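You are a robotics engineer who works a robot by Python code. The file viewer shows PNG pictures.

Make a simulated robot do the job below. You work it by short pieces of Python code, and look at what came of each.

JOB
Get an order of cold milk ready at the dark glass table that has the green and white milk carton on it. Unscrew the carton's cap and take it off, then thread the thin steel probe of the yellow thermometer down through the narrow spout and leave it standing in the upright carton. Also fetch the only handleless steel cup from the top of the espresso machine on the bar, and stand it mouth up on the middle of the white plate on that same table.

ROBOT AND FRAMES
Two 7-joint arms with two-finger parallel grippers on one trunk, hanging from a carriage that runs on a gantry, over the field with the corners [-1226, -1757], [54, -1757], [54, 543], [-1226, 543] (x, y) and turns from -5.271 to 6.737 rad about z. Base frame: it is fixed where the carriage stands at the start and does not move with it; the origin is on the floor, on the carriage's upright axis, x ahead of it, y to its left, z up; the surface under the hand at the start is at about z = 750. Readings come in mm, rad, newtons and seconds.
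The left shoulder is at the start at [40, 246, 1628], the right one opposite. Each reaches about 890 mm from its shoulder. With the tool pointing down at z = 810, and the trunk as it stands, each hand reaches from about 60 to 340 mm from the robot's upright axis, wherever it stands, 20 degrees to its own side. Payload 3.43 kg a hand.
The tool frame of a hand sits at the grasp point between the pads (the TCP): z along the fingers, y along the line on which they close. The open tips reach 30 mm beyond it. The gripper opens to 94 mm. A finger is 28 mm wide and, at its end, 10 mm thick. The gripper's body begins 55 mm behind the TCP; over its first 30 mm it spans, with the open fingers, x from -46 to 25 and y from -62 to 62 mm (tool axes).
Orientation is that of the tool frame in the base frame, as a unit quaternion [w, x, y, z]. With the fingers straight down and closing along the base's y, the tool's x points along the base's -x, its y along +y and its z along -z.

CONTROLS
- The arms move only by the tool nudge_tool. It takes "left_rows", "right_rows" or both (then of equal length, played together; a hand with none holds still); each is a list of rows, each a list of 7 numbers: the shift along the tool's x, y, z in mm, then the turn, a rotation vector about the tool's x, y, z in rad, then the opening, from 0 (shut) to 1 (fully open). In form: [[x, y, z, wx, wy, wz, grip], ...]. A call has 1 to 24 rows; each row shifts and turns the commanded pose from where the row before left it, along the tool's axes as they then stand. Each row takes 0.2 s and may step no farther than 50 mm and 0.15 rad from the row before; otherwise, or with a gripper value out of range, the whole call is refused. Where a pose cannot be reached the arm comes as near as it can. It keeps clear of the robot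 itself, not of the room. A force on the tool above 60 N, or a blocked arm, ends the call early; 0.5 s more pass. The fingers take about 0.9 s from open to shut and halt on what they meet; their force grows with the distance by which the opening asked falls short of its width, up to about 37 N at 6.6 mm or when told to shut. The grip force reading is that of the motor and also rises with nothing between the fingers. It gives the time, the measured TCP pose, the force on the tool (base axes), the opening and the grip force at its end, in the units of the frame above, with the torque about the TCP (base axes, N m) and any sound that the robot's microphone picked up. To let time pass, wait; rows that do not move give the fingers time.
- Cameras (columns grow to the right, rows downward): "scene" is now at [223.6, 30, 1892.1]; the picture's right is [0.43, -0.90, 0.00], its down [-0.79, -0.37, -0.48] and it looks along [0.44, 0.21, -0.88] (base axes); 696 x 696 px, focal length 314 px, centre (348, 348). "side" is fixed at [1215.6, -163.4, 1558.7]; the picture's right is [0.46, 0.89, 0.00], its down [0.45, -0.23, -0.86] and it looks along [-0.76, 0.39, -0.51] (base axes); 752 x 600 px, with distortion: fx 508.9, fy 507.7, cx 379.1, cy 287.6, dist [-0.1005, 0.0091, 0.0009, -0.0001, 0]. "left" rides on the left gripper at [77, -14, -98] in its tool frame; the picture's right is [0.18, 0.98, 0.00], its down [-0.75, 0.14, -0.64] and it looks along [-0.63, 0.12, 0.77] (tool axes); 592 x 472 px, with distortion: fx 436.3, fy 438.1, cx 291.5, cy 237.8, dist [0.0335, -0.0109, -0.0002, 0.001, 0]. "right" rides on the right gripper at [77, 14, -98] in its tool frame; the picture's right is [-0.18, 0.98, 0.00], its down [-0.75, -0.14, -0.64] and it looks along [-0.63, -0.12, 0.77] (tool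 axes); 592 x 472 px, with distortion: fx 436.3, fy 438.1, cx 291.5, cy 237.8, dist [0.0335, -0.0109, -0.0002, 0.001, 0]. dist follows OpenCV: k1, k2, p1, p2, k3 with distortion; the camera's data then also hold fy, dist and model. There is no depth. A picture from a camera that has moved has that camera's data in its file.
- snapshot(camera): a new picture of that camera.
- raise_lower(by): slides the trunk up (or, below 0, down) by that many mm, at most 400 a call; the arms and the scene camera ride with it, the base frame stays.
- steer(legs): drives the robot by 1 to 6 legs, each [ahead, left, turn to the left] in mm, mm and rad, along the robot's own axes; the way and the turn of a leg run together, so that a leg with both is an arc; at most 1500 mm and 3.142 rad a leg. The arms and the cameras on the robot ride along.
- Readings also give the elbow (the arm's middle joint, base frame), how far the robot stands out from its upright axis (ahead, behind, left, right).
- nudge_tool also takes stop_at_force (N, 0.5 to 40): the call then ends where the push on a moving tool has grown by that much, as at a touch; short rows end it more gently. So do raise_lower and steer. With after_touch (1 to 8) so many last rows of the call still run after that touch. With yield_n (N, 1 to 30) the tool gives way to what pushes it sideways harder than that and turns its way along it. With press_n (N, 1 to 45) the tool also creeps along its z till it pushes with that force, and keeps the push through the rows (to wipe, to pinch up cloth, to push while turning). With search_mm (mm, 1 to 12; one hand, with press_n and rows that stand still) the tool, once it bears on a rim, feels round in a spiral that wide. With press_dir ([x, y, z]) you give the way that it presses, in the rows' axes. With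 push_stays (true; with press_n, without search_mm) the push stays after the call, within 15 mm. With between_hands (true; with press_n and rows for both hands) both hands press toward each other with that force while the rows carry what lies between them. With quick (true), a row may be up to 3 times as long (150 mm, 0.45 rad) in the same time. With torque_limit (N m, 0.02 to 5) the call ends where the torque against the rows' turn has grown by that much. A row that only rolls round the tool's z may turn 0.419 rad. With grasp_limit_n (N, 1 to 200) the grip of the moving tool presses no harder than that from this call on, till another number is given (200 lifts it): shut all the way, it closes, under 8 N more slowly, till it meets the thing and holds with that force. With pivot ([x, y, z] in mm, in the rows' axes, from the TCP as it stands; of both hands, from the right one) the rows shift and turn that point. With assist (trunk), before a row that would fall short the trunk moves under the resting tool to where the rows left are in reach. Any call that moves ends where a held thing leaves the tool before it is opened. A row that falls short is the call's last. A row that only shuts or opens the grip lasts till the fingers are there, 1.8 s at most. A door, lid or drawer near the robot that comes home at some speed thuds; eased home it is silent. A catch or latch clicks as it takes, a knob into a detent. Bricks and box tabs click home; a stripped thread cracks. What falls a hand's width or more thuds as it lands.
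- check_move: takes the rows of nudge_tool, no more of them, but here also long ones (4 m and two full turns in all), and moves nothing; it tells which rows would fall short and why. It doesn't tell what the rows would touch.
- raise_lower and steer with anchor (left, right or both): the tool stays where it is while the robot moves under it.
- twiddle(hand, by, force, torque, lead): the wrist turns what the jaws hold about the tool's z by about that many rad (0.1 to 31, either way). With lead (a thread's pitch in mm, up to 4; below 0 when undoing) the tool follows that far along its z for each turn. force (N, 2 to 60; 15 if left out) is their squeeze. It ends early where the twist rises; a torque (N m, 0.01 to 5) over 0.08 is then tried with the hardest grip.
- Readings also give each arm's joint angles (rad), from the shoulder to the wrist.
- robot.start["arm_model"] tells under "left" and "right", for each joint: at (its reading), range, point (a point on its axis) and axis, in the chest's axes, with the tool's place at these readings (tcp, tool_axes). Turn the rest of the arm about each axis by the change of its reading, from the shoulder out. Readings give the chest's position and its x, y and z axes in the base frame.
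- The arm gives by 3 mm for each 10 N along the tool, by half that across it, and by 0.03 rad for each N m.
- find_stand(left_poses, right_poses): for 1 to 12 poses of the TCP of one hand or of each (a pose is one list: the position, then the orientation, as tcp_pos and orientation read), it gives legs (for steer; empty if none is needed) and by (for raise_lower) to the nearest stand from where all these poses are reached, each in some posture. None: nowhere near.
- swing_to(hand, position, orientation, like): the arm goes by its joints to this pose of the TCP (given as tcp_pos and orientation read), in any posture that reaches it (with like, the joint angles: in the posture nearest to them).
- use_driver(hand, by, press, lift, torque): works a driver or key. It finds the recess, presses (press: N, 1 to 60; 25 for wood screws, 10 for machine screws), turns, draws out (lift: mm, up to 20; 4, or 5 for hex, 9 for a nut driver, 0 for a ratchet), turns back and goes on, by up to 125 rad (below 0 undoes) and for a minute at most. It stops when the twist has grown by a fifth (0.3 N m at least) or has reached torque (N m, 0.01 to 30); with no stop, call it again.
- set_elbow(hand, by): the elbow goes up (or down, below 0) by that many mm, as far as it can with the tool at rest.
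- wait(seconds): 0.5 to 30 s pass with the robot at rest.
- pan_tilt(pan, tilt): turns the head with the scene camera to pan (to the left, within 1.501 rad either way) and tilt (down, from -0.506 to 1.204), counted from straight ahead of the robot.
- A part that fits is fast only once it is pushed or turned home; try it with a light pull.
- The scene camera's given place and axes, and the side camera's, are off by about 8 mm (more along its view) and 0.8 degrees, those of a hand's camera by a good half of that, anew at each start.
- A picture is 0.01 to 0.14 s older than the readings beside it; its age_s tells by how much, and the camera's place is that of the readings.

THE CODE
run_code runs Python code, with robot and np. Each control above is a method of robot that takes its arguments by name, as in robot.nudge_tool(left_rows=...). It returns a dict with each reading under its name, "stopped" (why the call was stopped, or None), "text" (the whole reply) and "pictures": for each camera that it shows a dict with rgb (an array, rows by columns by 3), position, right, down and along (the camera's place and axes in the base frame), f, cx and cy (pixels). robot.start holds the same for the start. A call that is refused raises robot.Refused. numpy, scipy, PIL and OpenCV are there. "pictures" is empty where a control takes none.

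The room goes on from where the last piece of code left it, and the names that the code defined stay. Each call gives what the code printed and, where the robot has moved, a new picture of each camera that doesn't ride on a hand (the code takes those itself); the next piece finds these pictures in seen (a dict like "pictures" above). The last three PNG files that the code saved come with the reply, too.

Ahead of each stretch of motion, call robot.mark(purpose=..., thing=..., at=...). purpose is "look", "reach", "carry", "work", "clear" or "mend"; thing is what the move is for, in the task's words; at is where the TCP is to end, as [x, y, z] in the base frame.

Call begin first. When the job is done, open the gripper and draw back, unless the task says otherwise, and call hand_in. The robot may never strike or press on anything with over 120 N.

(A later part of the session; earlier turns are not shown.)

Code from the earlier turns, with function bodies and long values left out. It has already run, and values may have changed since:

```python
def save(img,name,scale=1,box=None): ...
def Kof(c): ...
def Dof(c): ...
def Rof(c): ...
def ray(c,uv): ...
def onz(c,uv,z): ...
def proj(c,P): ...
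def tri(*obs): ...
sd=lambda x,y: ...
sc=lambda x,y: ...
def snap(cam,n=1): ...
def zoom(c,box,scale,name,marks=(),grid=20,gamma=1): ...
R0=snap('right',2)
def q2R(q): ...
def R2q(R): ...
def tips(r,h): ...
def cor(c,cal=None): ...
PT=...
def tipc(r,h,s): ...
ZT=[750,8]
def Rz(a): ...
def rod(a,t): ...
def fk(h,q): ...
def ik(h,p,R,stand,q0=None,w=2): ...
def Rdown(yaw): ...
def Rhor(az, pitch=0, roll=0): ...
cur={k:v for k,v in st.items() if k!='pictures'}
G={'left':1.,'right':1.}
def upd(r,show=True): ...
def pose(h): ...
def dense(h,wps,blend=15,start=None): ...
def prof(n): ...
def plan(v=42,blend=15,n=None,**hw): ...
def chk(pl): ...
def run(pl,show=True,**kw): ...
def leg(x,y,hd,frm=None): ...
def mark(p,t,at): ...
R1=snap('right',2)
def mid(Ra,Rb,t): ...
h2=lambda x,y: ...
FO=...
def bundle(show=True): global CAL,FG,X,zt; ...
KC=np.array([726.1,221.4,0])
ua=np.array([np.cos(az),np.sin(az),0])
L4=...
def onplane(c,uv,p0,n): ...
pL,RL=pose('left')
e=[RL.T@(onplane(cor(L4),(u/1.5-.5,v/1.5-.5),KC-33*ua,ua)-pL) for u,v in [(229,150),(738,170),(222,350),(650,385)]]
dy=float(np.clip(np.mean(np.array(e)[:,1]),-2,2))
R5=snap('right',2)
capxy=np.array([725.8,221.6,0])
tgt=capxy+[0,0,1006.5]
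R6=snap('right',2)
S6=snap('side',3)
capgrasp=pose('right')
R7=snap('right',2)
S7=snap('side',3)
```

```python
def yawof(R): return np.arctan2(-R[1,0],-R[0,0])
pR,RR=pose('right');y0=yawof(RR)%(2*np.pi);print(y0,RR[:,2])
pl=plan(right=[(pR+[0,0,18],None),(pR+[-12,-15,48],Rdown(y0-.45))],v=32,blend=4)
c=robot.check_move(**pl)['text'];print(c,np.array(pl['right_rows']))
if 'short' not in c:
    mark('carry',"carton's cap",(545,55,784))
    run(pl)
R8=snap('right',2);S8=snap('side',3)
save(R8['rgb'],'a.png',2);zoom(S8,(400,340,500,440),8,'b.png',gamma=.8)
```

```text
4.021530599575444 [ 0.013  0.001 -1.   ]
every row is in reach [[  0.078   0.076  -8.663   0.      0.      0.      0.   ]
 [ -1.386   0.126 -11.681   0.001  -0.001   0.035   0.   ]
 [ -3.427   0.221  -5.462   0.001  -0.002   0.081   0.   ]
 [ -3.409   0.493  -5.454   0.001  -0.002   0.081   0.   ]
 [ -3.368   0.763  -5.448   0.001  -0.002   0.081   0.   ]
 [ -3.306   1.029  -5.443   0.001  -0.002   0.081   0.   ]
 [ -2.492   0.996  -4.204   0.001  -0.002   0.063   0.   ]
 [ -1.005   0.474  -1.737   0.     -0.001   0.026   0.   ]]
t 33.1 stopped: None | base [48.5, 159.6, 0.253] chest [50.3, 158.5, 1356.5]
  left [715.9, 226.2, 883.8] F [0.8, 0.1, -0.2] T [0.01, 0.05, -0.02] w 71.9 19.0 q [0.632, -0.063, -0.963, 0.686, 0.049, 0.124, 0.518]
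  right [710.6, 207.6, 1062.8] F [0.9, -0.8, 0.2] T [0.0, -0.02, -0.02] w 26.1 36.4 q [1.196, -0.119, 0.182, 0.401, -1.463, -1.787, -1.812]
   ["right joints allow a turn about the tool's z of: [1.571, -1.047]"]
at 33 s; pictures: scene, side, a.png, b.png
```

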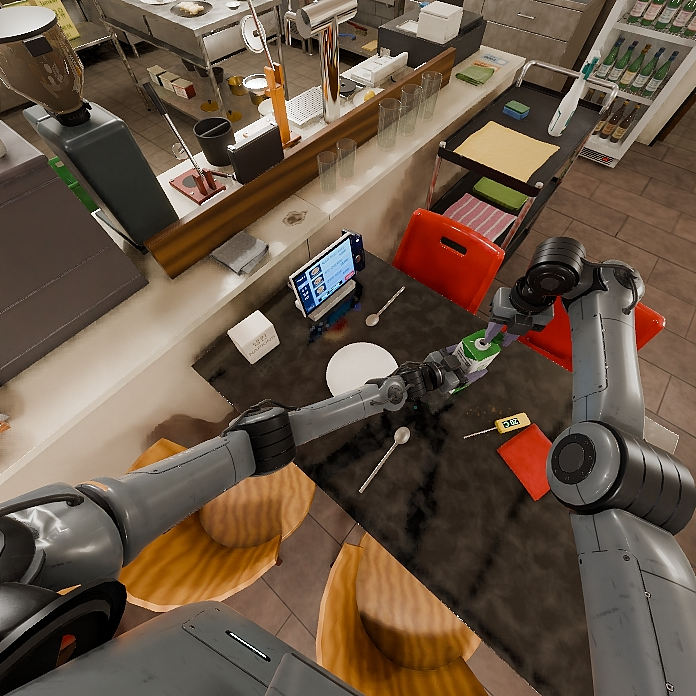

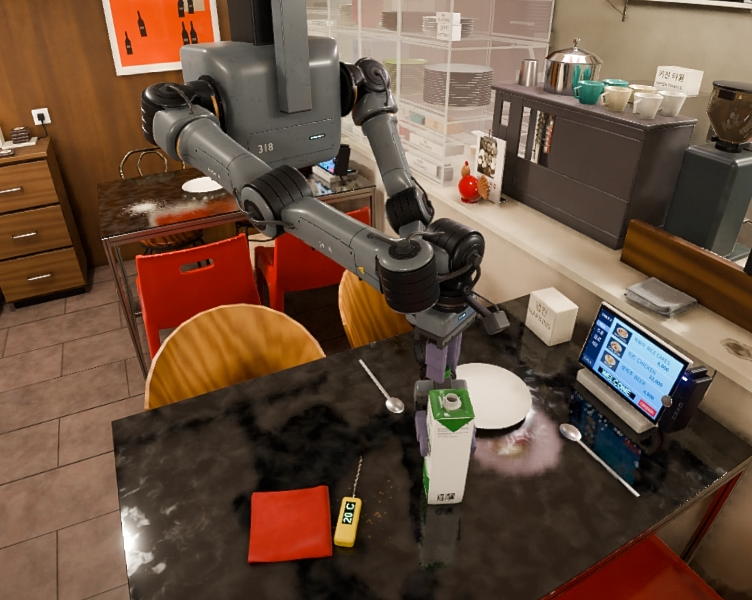

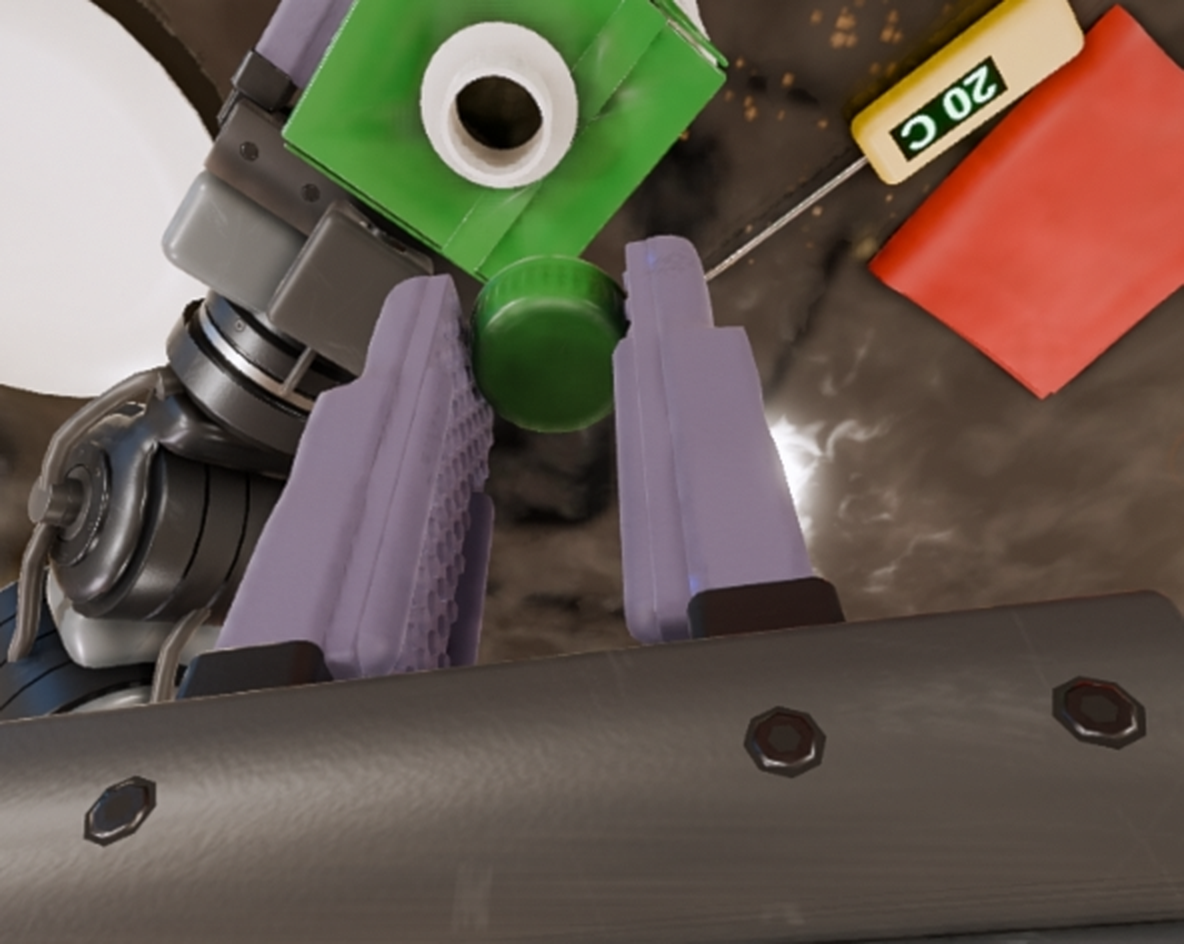

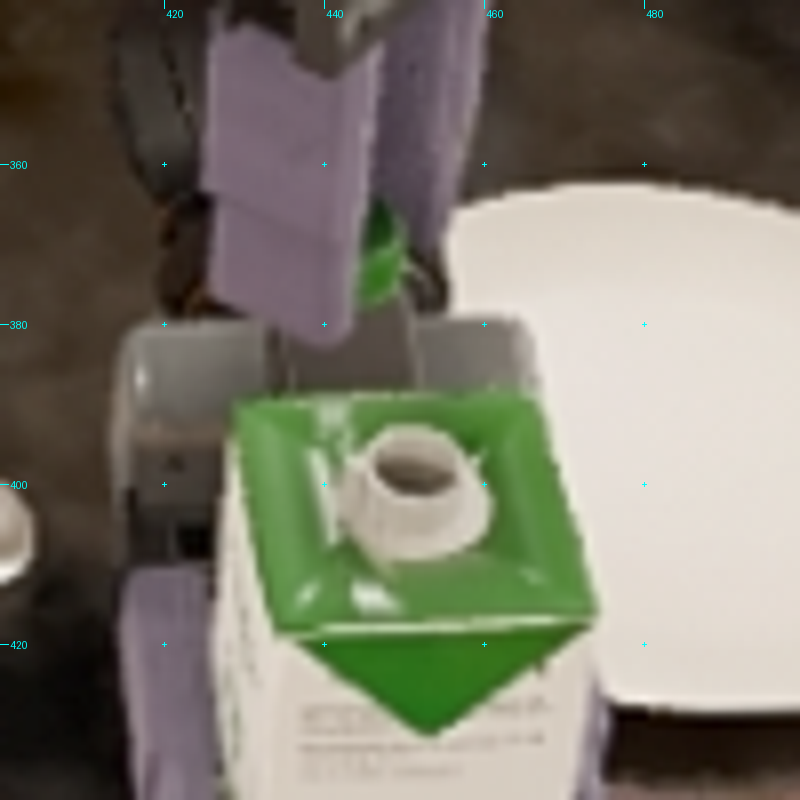

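```python
for c,d in [(R8,dict(d1=(905,161),d2=(888,131),d3=(992,57),d4=(1009,89),nA=(869,267),nB=(1117,5),nD=(1044,399),c1=(817,211),c4=(788,78),c5=(750,105)))]:
    for n,uv in d.items(): print(n,proj(cor(c),X[n])-h2(*uv))
print('spout',onz(cor(R8),h2(499,104),975),onz(cor(R8),h2(498,121),985))
print('root',tri((cor(R8),h2(866,160)),(cor(R0),(433,66.5)),(cor(R1),h2(287,63))))
capspot=np.array([545,55,0.])
yT=np.pi-.606
pl=plan(right=[((640,125,1030),Rdown(3.15)),(capspot+[15,10,900],Rdown(yT+.15)),(capspot+[0,0,795],Rdown(yT))],blend=30);chk(pl)
```

```text
d1 [ 7.077 -0.744]
d2 [ 5.719 -0.1  ]
d3 [ 4.257 -1.759]
d4 [ 5.559 -2.583]
nA [3.466 0.738]
nB [ 5.765 -2.348]
nD [3.25  0.559]
c1 [ 4.507 -0.522]
c4 [4.709 0.176]
c5 [4.897 3.913]
spout [725.61  224.558 975.   ] [725.677 224.037 985.   ]
root (array([674.062,  60.431, 762.243]), [1.8, 1.3, 0.6])
rows 12 right hand would fall short: row 4 (row 4: joint 6 at its end (1 is at the shoulder); short by 21.0 mm and 0.087 rad; another posture of the arm reaches the last pose; with assist the robot looks for a place from which the rows are in reach)
at 33 s; pictures: scene, side
```

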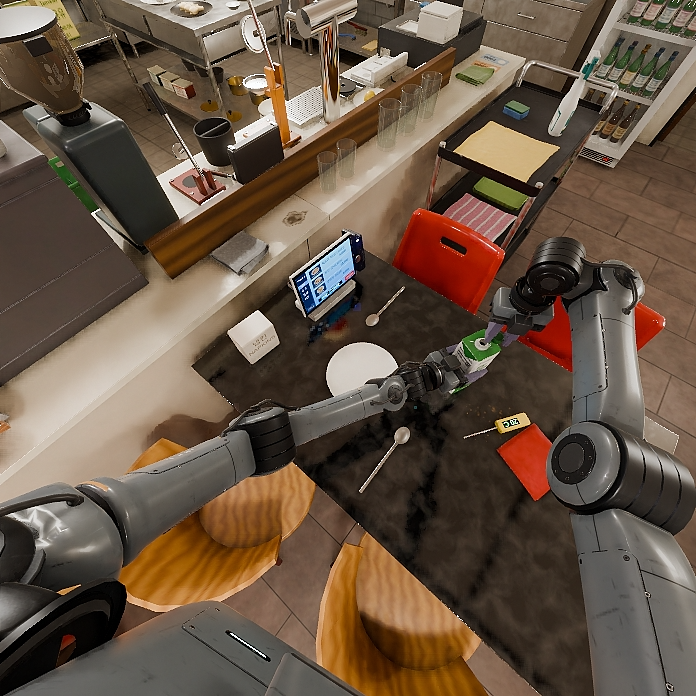

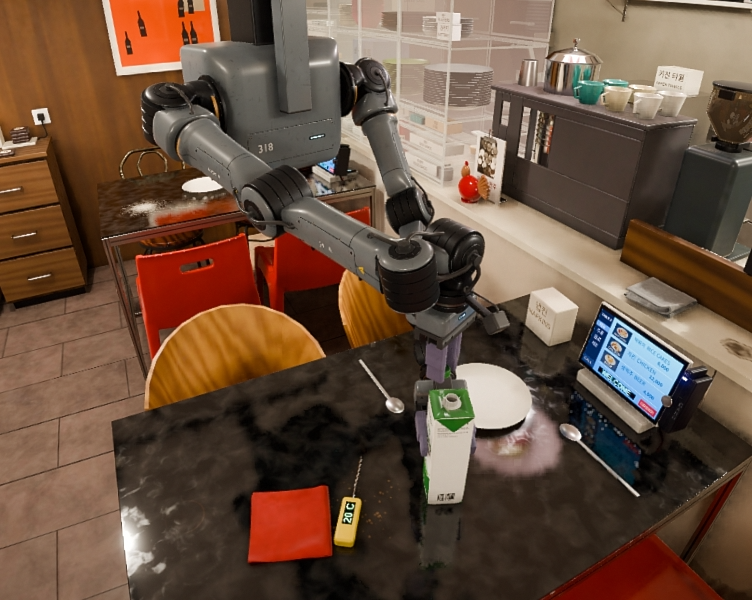

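```python
ok=False
for w in [((685,125,1020),(610,65,905)),((700,115,1015),(630,55,900)),((715,110,1015),(650,50,890))]:
    pl=plan(right=[(w[0],Rdown(3.25)),(w[1],Rdown(2.85)),(capspot+[3,0,825],Rdown(yT+.03)),(capspot+[0,0,793],Rdown(yT))],blend=20)
    c=robot.check_move(**pl)['text'];print(w,c)
    if 'short' not in c: ok=True;break
if ok:
    r=run(pl)
    if not r['stopped']:
        upd(robot.nudge_tool(right_rows=[[0,0,3,0,0,0,0]]*2+[[0,0,1.5,0,0,0,0]]*9,stop_at_force=3))
R9=snap('right',2);S9=snap('side',3)
save(R9['rgb'],'a.png',1.5);zoom(S9,(260,390,380,510),7,'b.png',gamma=.8)
```

```text
((685, 125, 1020), (610, 65, 905)) every row is in reach
t 36.6 stopped: None | base [48.5, 159.6, 0.253] chest [50.3, 158.5, 1356.7]
  left [715.9, 226.3, 883.8] F [0.4, 0.7, -0.6] T [0.05, 0.03, 0.01] w 71.9 19.4 q [0.632, -0.065, -0.963, 0.684, 0.051, 0.127, 0.518]
  right [546.7, 53.0, 792.8] F [0.8, 0.2, -0.9] T [0.0, -0.02, -0.02] w 26.1 36.7 q [0.098, 0.023, 0.023, 1.45, -0.524, -1.539, -1.789]
   ["right joints allow a turn about the tool's z of: [3.84, -2.618]"]
t 38.7 stopped: stopped in row 8 (right hand): the force on the tool changed by as much as was asked; the commanded pose now lies on the row's line, as far along as the tool got | base [48.5, 159.6, 0.253] chest [50.3, 158.5, 1356.7]
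  left [715.9, 226.3, 883.8] F [0.8, 0.6, 0.0] T [0.01, -0.01, 0.02] w 71.9 18.7 q [0.632, -0.063, -0.963, 0.684, 0.051, 0.127, 0.518]
  right [547.7, 54.9, 779.8] F [-0.9, 0.8, 0.4] T [-0.01, 0.02, -0.01] w 26.1 36.5 q [0.103, 0.038, 0.0, 1.412, -0.515, -1.501, -1.778]
   ["right joints allow a turn about the tool's z of: [3.491, -3.316]", "stopped in row 8 (right hand): the force on the tool changed by as much as was asked; the commanded pose now lies on the row's line, as far along as the tool got"]
at 39 s; pictures: scene, side, a.png, b.png
```

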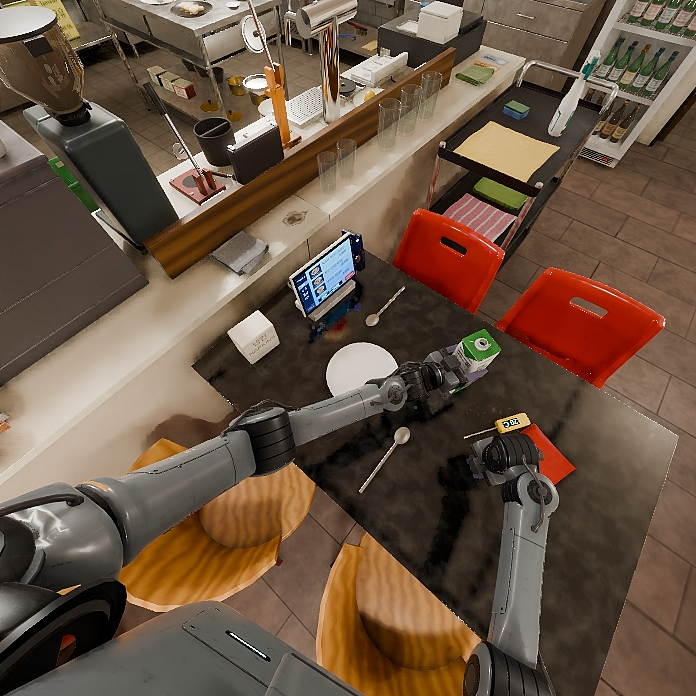

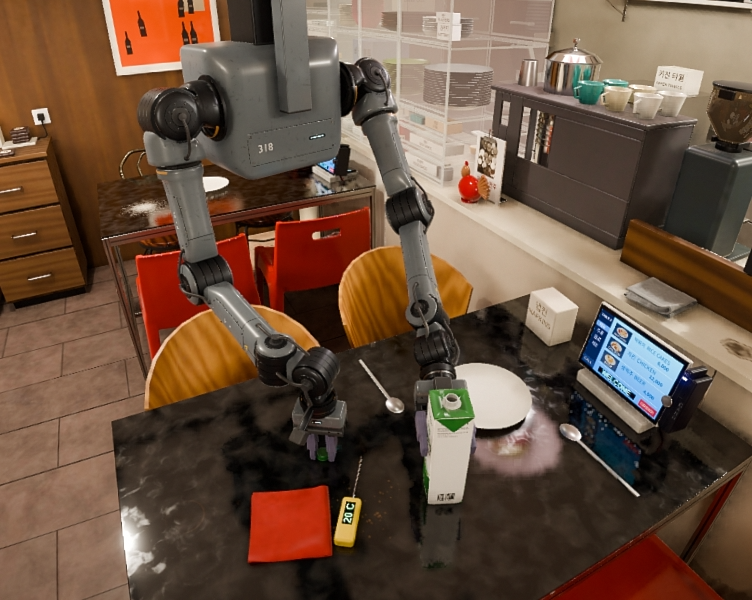

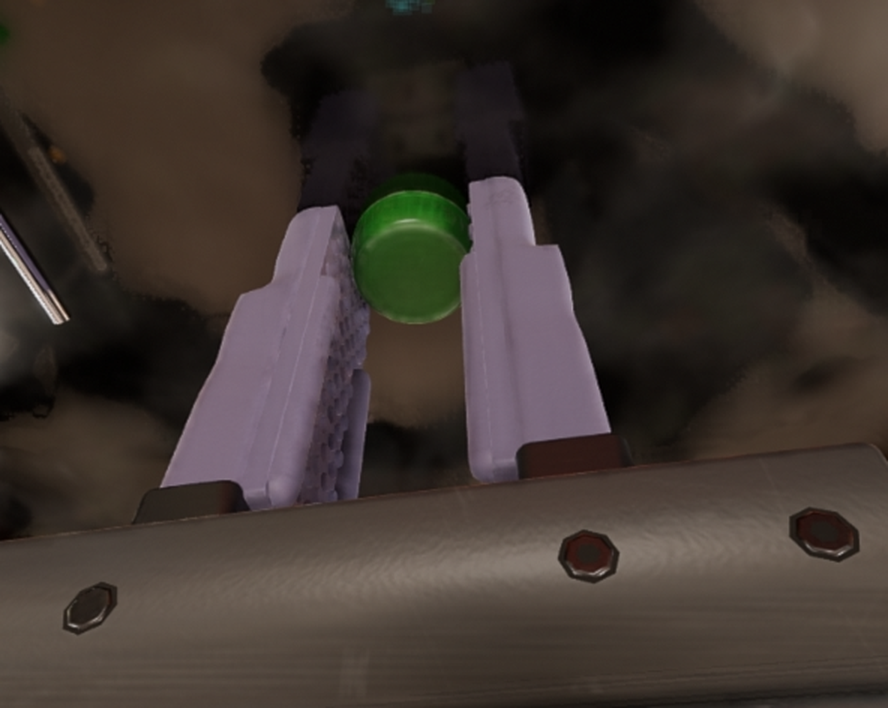

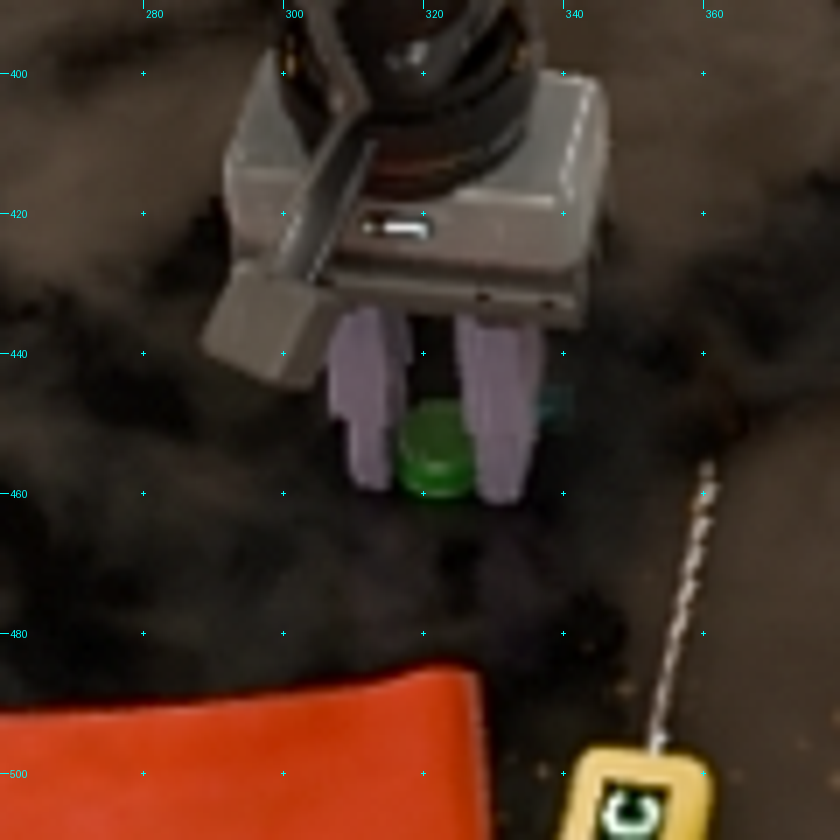

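```python
ZT[:]=[750.3,.7]
for n,uv in dict(d1=(905,161),d2=(888,131),d3=(992,57),d4=(1009,89),nA=(869,267),nB=(1117,5),nD=(1044,399),c1=(817,211),c4=(788,78)).items(): PT[n][0].append((R8,h2(*uv)))
PT['tip'][0].append((R9,(61/1.5-.5,321/1.5-.5)))
PT['root']=([(R8,h2(866,160)),(R0,(433,66.5)),(R1,h2(287,63))],0,1)
r9=dict(cur)
FO+=[(S9,(313,456.5),r9,'right',1,0,5,1),(S9,(331,458),r9,'right',-1,0,5,1)]
bundle(False)
for n in ['cap','d1','d2','d3','d4','tip','root','nA','nB']: print(n,X[n].round(1))
dc=(X['d1']+X['d2']+X['d3']+X['d4'])/4; ut=dc-X['tip'];ut[2]=0;ut/=np.linalg.norm(ut);print(dc,ut,np.arctan2(ut[1],ut[0]),np.dot(dc-X['root'],ut))
yT=np.pi+np.arctan2(ut[1],ut[0])
gT=dc+ut*(39-np.dot(dc-X['root'],ut));gT[2]=783.5;print(gT)
pR,RR=pose('right');G['right']=.47
pl=plan(right=[(pR+[0,0,40],None),(gT+[-25,0,55],Rdown(yT)),(gT+[0,0,42],None)],blend=12);pl['right_rows'].insert(0,[0,0,0,0,0,0,.47])
c=robot.check_move(right_rows=pl['right_rows']+[[0,0,42,0,0,0,.47]])['text'];print(c)
if 'short' not in c:
    mark('clear',"carton's cap",pR); upd(robot.nudge_tool(right_rows=pl['right_rows'][:1]))
    mark('reach','yellow thermometer',gT); run({'right_rows':pl['right_rows'][1:]})
R10=snap('right',2);save(R10['rgb'],'a.png',2)
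```

```text
rms 0.5670130541157142 max 2.7410552780932753 zt 750.8688313743303 finger [13.577  1.341 31.33 ]
side [-0.317  0.445  0.361] [ 0.165 -0.015  0.034]
scene [ 0.609  5.164 -2.505] [ 0.9   -0.004 -0.235]
left [ 3.873 -0.017  2.736] [ 0.186 -0.244 -0.219]
right [3.084 2.526 3.673] [-0.195 -0.213  0.011]
cap [725.  222.4 985.7]
d1 [680.9  46.4 770.6]
d2 [690.4  60.3 770.4]
d3 [727.7  34.3 771.4]
d4 [718.9  20.6 771.7]
tip [594.6 116.2 763. ]
root [674.1  61.3 760.8]
nA [623.4  33.2 754.6]
nB [754.8 -14.1 753.1]
[704.513  40.384 771.028] [ 0.823 -0.568  0.   ] -0.6038511276770019 36.89258299605057
[706.248  39.188 783.5  ]
every row is in reach
t 39.4 stopped: None | base [48.5, 159.6, 0.253] chest [50.3, 158.5, 1356.7]
  left [715.9, 226.3, 883.8] F [0.0, 0.1, -1.1] T [0.04, 0.01, -0.05] w 71.9 19.4 q [0.632, -0.065, -0.963, 0.684, 0.051, 0.127, 0.518]
  right [547.7, 55.0, 779.8] F [-0.3, 0.1, 1.0] T [0.0, -0.02, -0.04] w 43.9 0.1 q [0.103, 0.038, 0.0, 1.41, -0.515, -1.501, -1.778]
   ['left_mean force: [0.2, 0.32, 0.05]', 'right_mean force: [0.09, 0.29, 0.26]', "right joints allow a turn about the tool's z of: [3.491, -3.316]"]
t 41.3 stopped: None | base [48.5, 159.6, 0.253] chest [50.2, 158.5, 1356.7]
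  left [715.8, 226.3, 883.7] F [-0.5, 0.9, -0.2] T [0.09, 0.08, 0.0] w 71.9 19.7 q [0.632, -0.063, -0.963, 0.684, 0.051, 0.126, 0.518]
  right [707.1, 37.1, 825.4] F [-0.1, -0.7, 0.8] T [-0.02, 0.0, 0.0] w 43.9 0.0 q [0.611, 0.105, 0.033, 0.817, -0.475, -1.415, -1.899]
   ["right joints allow a turn about the tool's z of: [6.283, -3.142]"]
at 41 s; pictures: scene, side, a.png
```

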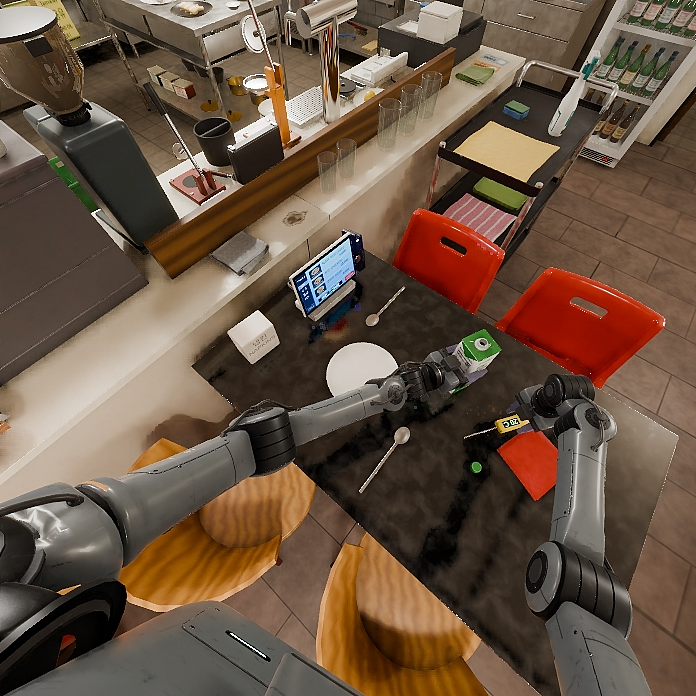

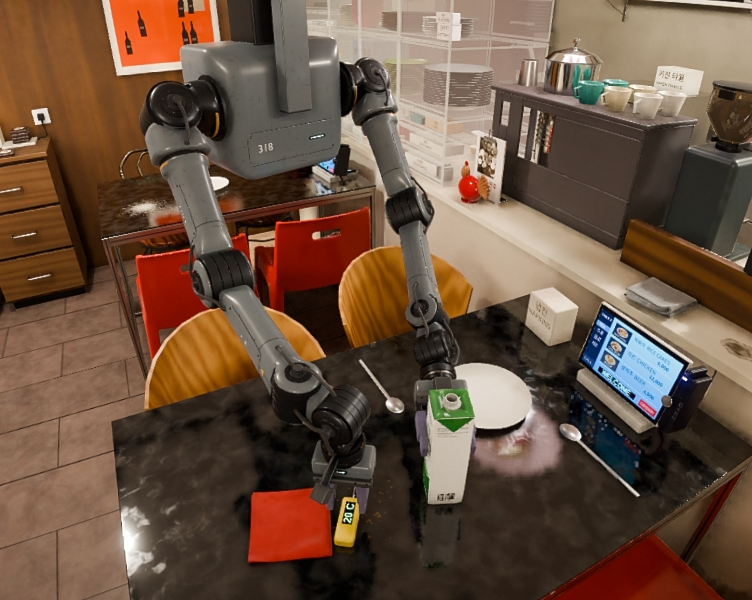

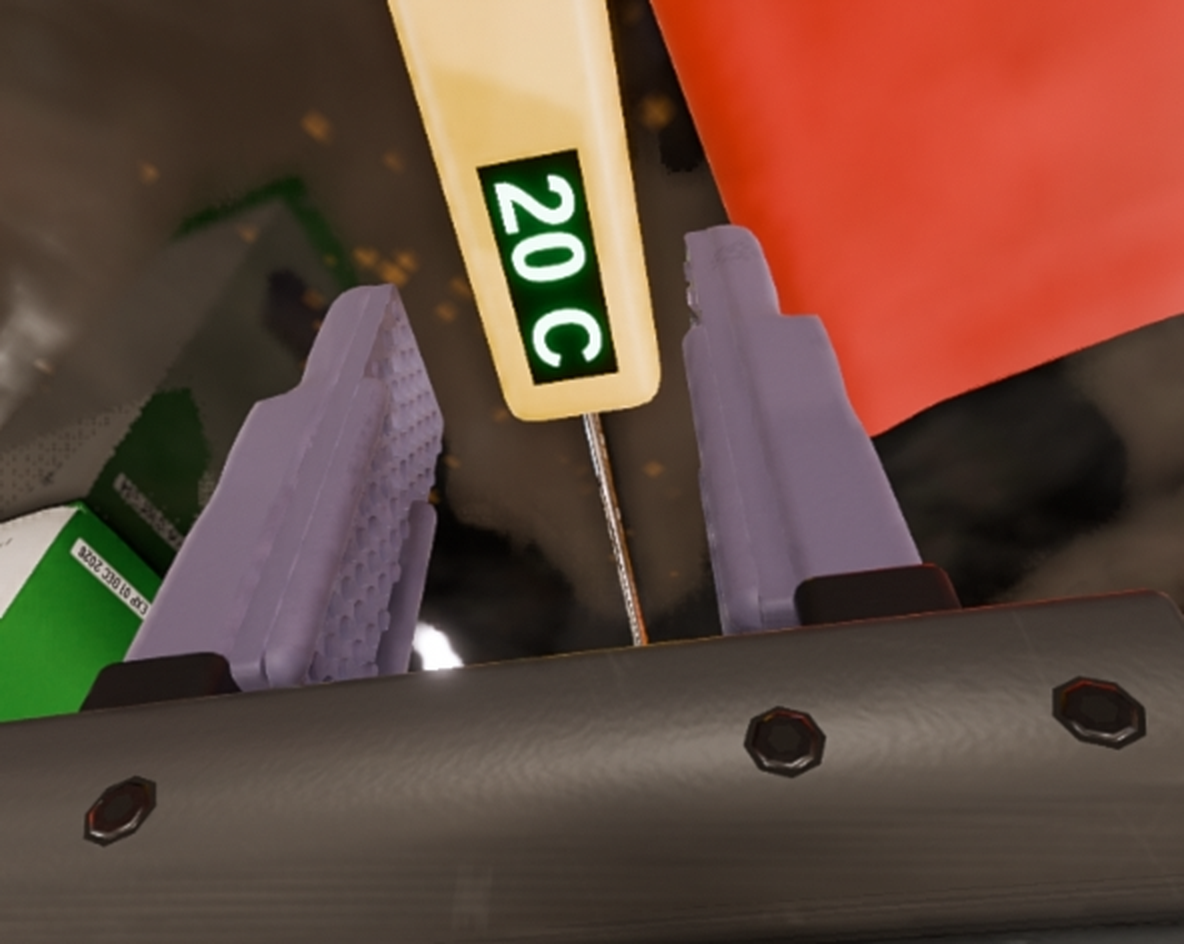

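```python
pR,RR=pose('right');c=cor(R10)
T=lambda p:RR.T@(p-pR)
dd=np.array([T(onz(c,h2(*uv),771)) for uv in [(618,372),(534,385),(477,168),(577,149)]]);print(dd,dd.mean(0))
print('edges',[T(onz(c,h2(*uv),767)) for uv in [(389,0),(606,0),(505,400),(660,370)]])
print('probe',[T(onz(c,h2(*uv),760.5)) for uv in [(591,415),(641,643)]])
print('cloth',[T(onz(c,h2(*uv),753)) for uv in [(650,0),(730,220)]])
print(RR[:,2])
dy=dd[:,1].mean(); dzz=pR[2]-783.3
if abs(dy)<3:
    upd(robot.nudge_tool(right_rows=[[-1,dy/2,12,0,0,0,.47],[-1,dy/2,16,0,0,0,.47],[0,0,dzz-32,0,0,0,.47],[0,0,4,0,0,0,.47],[0,0,0,0,0,0,0]],grasp_limit_n=25));G['right']=0
R11=snap('right',2);save(R11['rgb'],'a.png',2); S11=snap('side',3);C11=snap('scene',3);r11=dict(cur)
```

```text
[[-24.493   5.572  54.509]
 [-24.471 -12.063  54.555]
 [ 21.247 -11.949  54.326]
 [ 21.284   5.736  54.279]] [-1.608 -3.176 54.417]
edges [array([ 47.963, -19.46 ,  58.211]), array([41.769, 14.273, 58.154]), array([-29.703, -19.823,  58.602]), array([-28.202,  14.03 ,  58.506])]
probe [array([-41.607,  -3.062,  65.118]), array([-123.277,   -3.216,   65.528])]
cloth [array([37.534, 21.521, 72.157]), array([-4.467, 32.197, 72.339])]
[-0.003  0.005 -1.   ]
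at 41 s; pictures: a.png
```

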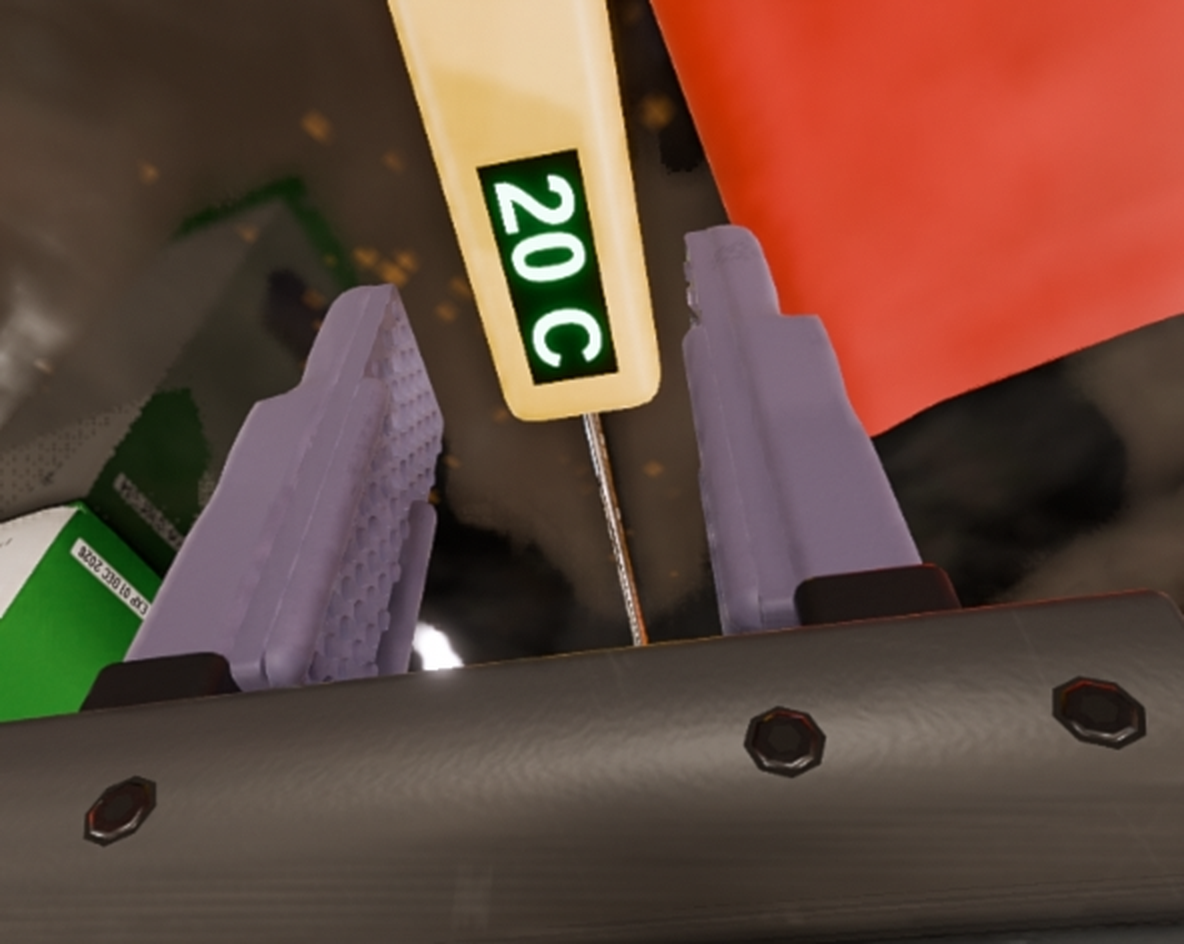

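```python
dy=-2.8; dzz=pR[2]-785.3
upd(robot.nudge_tool(right_rows=[[-2,dy*.7,11,0,0,0,.47],[-1,dy*.3,15,0,0,0,.47],[0,0,dzz-30,0,0,0,.47],[0,0,4,0,0,0,.47],[0,0,0,0,0,0,0]],grasp_limit_n=25));G['right']=0
R11=snap('right',2);save(R11['rgb'],'a.png',2); S11=snap('side',3);C11=snap('scene',3);r11=dict(cur)
stand=(50.3,158.5,.255,1356.7)
for a in [.2,.4,.6,.8,1.0]:
    for z in (1140,1020):
        p=np.array([725,222.5,z])-Rhor(a)[:,2]*25
        q,e,mg,pts=ik('right',p,Rhor(a,0,np.pi),stand,[.5,.4,-.7,1.6,.3,-.3,-2.4]);print(a,z,q.round(2),round(e,1),round(mg,2),pts[3].round())
```

```text
t 43.6 stopped: None | base [48.5, 159.6, 0.253] chest [50.3, 158.5, 1356.7]
  left [715.8, 226.3, 883.7] F [1.0, 0.5, 0.2] T [0.05, 0.06, 0.0] w 71.9 20.2 q [0.632, -0.063, -0.963, 0.686, 0.051, 0.126, 0.518]
  right [704.3, 42.7, 786.0] F [-0.5, 0.1, 0.2] T [-0.05, -0.01, 0.04] w 32.9 21.7 q [0.674, 0.11, -0.051, 0.599, -0.394, -1.246, -1.932]
   ["right joints allow a turn about the tool's z of: [6.109, -1.571]"]
0.2 1140 [ 0.88  0.47 -1.5   1.67  1.15 -0.83 -2.63] 0.0 0.32 [ 420. -130. 1157.]
0.2 1020 [ 0.66  0.36 -1.42  1.37  1.09 -0.55 -2.51] 0.0 0.38 [ 373. -105. 1101.]
0.4 1140 [ 0.97  0.65 -1.57  1.76  0.86 -0.73 -2.32] 0.0 0.61 [ 426. -183. 1192.]
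0.4 1020 [ 0.73  0.51 -1.5   1.45  0.9  -0.46 -2.32] 0.0 0.56 [ 387. -151. 1126.]
0.6 1140 [ 0.94  0.76 -1.49  1.78  0.59 -0.5  -2.16] 0.0 0.73 [ 415. -219. 1202.]
0.6 1020 [ 0.76  0.62 -1.49  1.48  0.72 -0.27 -2.19] 0.0 0.75 [ 391. -183. 1144.]
0.8 1140 [ 0.93  0.83 -1.41  1.74  0.38 -0.24 -2.05] 0.0 0.77 [ 407. -240. 1211.]
0.8 1020 [ 0.79  0.68 -1.48  1.45  0.56 -0.04 -2.09] 0.0 0.91 [ 394. -201. 1159.]
1.0 1140 [ 0.95  0.86 -1.37  1.66  0.24  0.04 -1.98] 0.0 0.86 [ 407. -247. 1219.]
1.0 1020 [ 0.83  0.7  -1.47  1.36  0.43  0.22 -2.02] 0.0 0.98 [ 401. -206. 1171.]
at 44 s; pictures: scene, side, a.png
```

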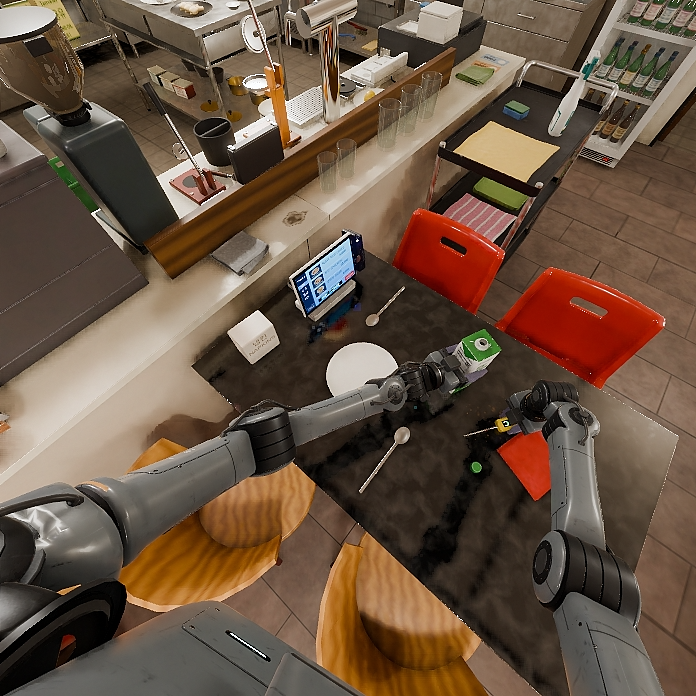

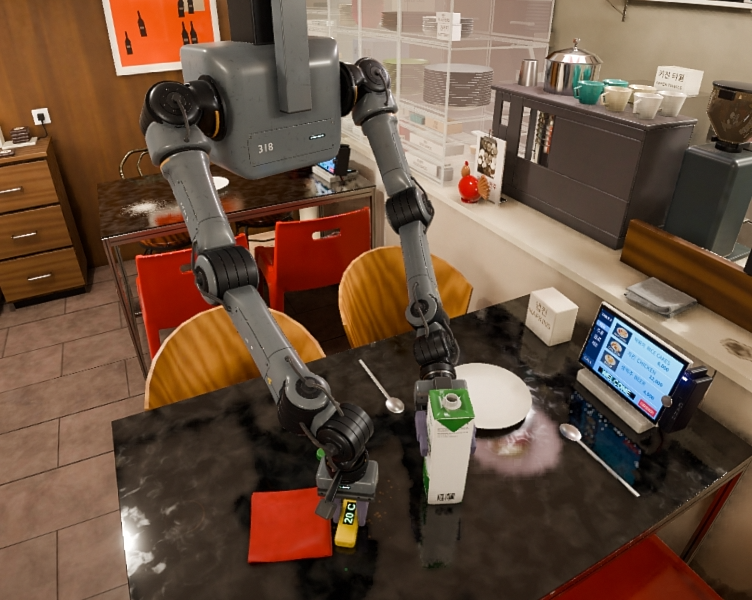

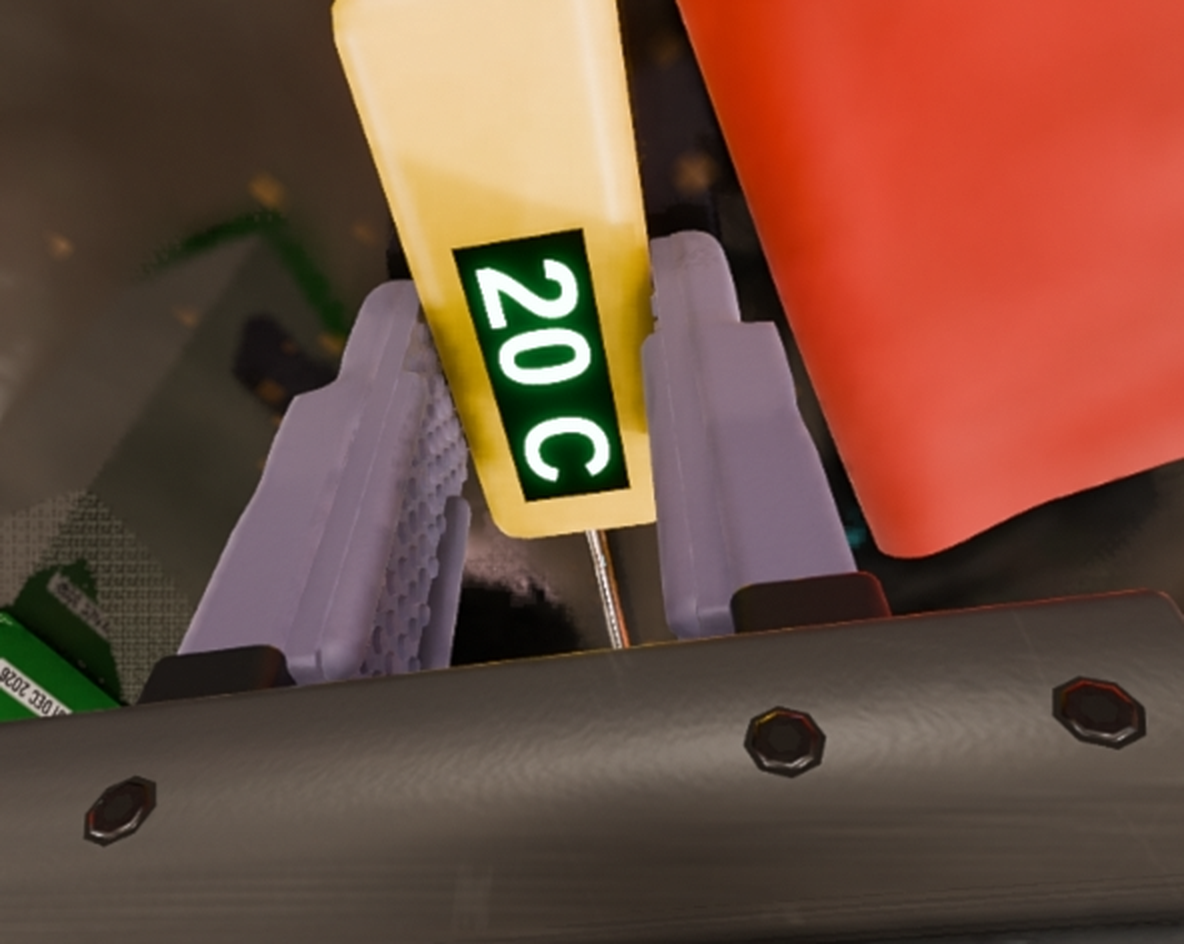

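```python
pR,RR=pose('right')
tipT=RR.T@(np.array([X['tip'][0],X['tip'][1],761])-pR);print(tipT,RR.T@(X['root']-pR))
tipT[1]=0
SP=np.array([725.2,222.8,984.]);Ri=Rhor(.7,0,np.pi)
pre=SP+[0,0,16]-Ri@tipT;print(pre)
pl=plan(right=[(pR+[0,0,45],None),((680,45,990),mid(RR,Ri,.6)),((685,125,1130),mid(RR,Ri,.95)),(pre+[-5,-15,15],Ri),(pre,Ri)],blend=20,v=45)
c=robot.check_move(**pl)['text'];print(len(pl['right_rows']),c)
if 'short' not in c:
    mark('carry','yellow thermometer',pre); run(pl)
R12=snap('right',2);S12=snap('side',4);C12=snap('scene',4)
pR,RR=pose('right');tp=pR+RR@tipT;print(tp,RR[:,0])
save(R12['rgb'],'a.png',2);zoom(S12,(410,290,500,420),8,'b.png',proj(cor(S12),[tp,SP]),grid=10,gamma=.8);zoom(C12,(450,295,550,375),10,'c.png',proj(cor(C12),[tp,SP]),grid=10,gamma=.8)
```

```text
[-131.993    2.403   25.224] [-35.35    2.112  25.202]
[ 705.908  206.551 1131.993]
19 every row is in reach
t 47.9 stopped: None | base [48.5, 159.6, 0.253] chest [50.1, 156.9, 1356.5]
  left [715.8, 226.3, 883.7] F [0.8, 0.5, -1.2] T [0.02, 0.01, -0.05] w 71.9 19.4 q [0.632, -0.065, -0.963, 0.679, 0.051, 0.131, 0.518]
  right [707.8, 205.2, 1130.2] F [0.1, 0.6, -0.9] T [-0.03, -0.01, 0.01] w 32.9 21.9 q [0.304, 0.393, -0.445, 1.763, -0.091, -0.284, -2.637]
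   ["right joints allow a turn about the tool's z of: [2.443, -0.873]"]
[725.931 220.823 997.967] [0.009 0.005 1.   ]
at 48 s; pictures: scene, side, a.png, b.png, c.png
```

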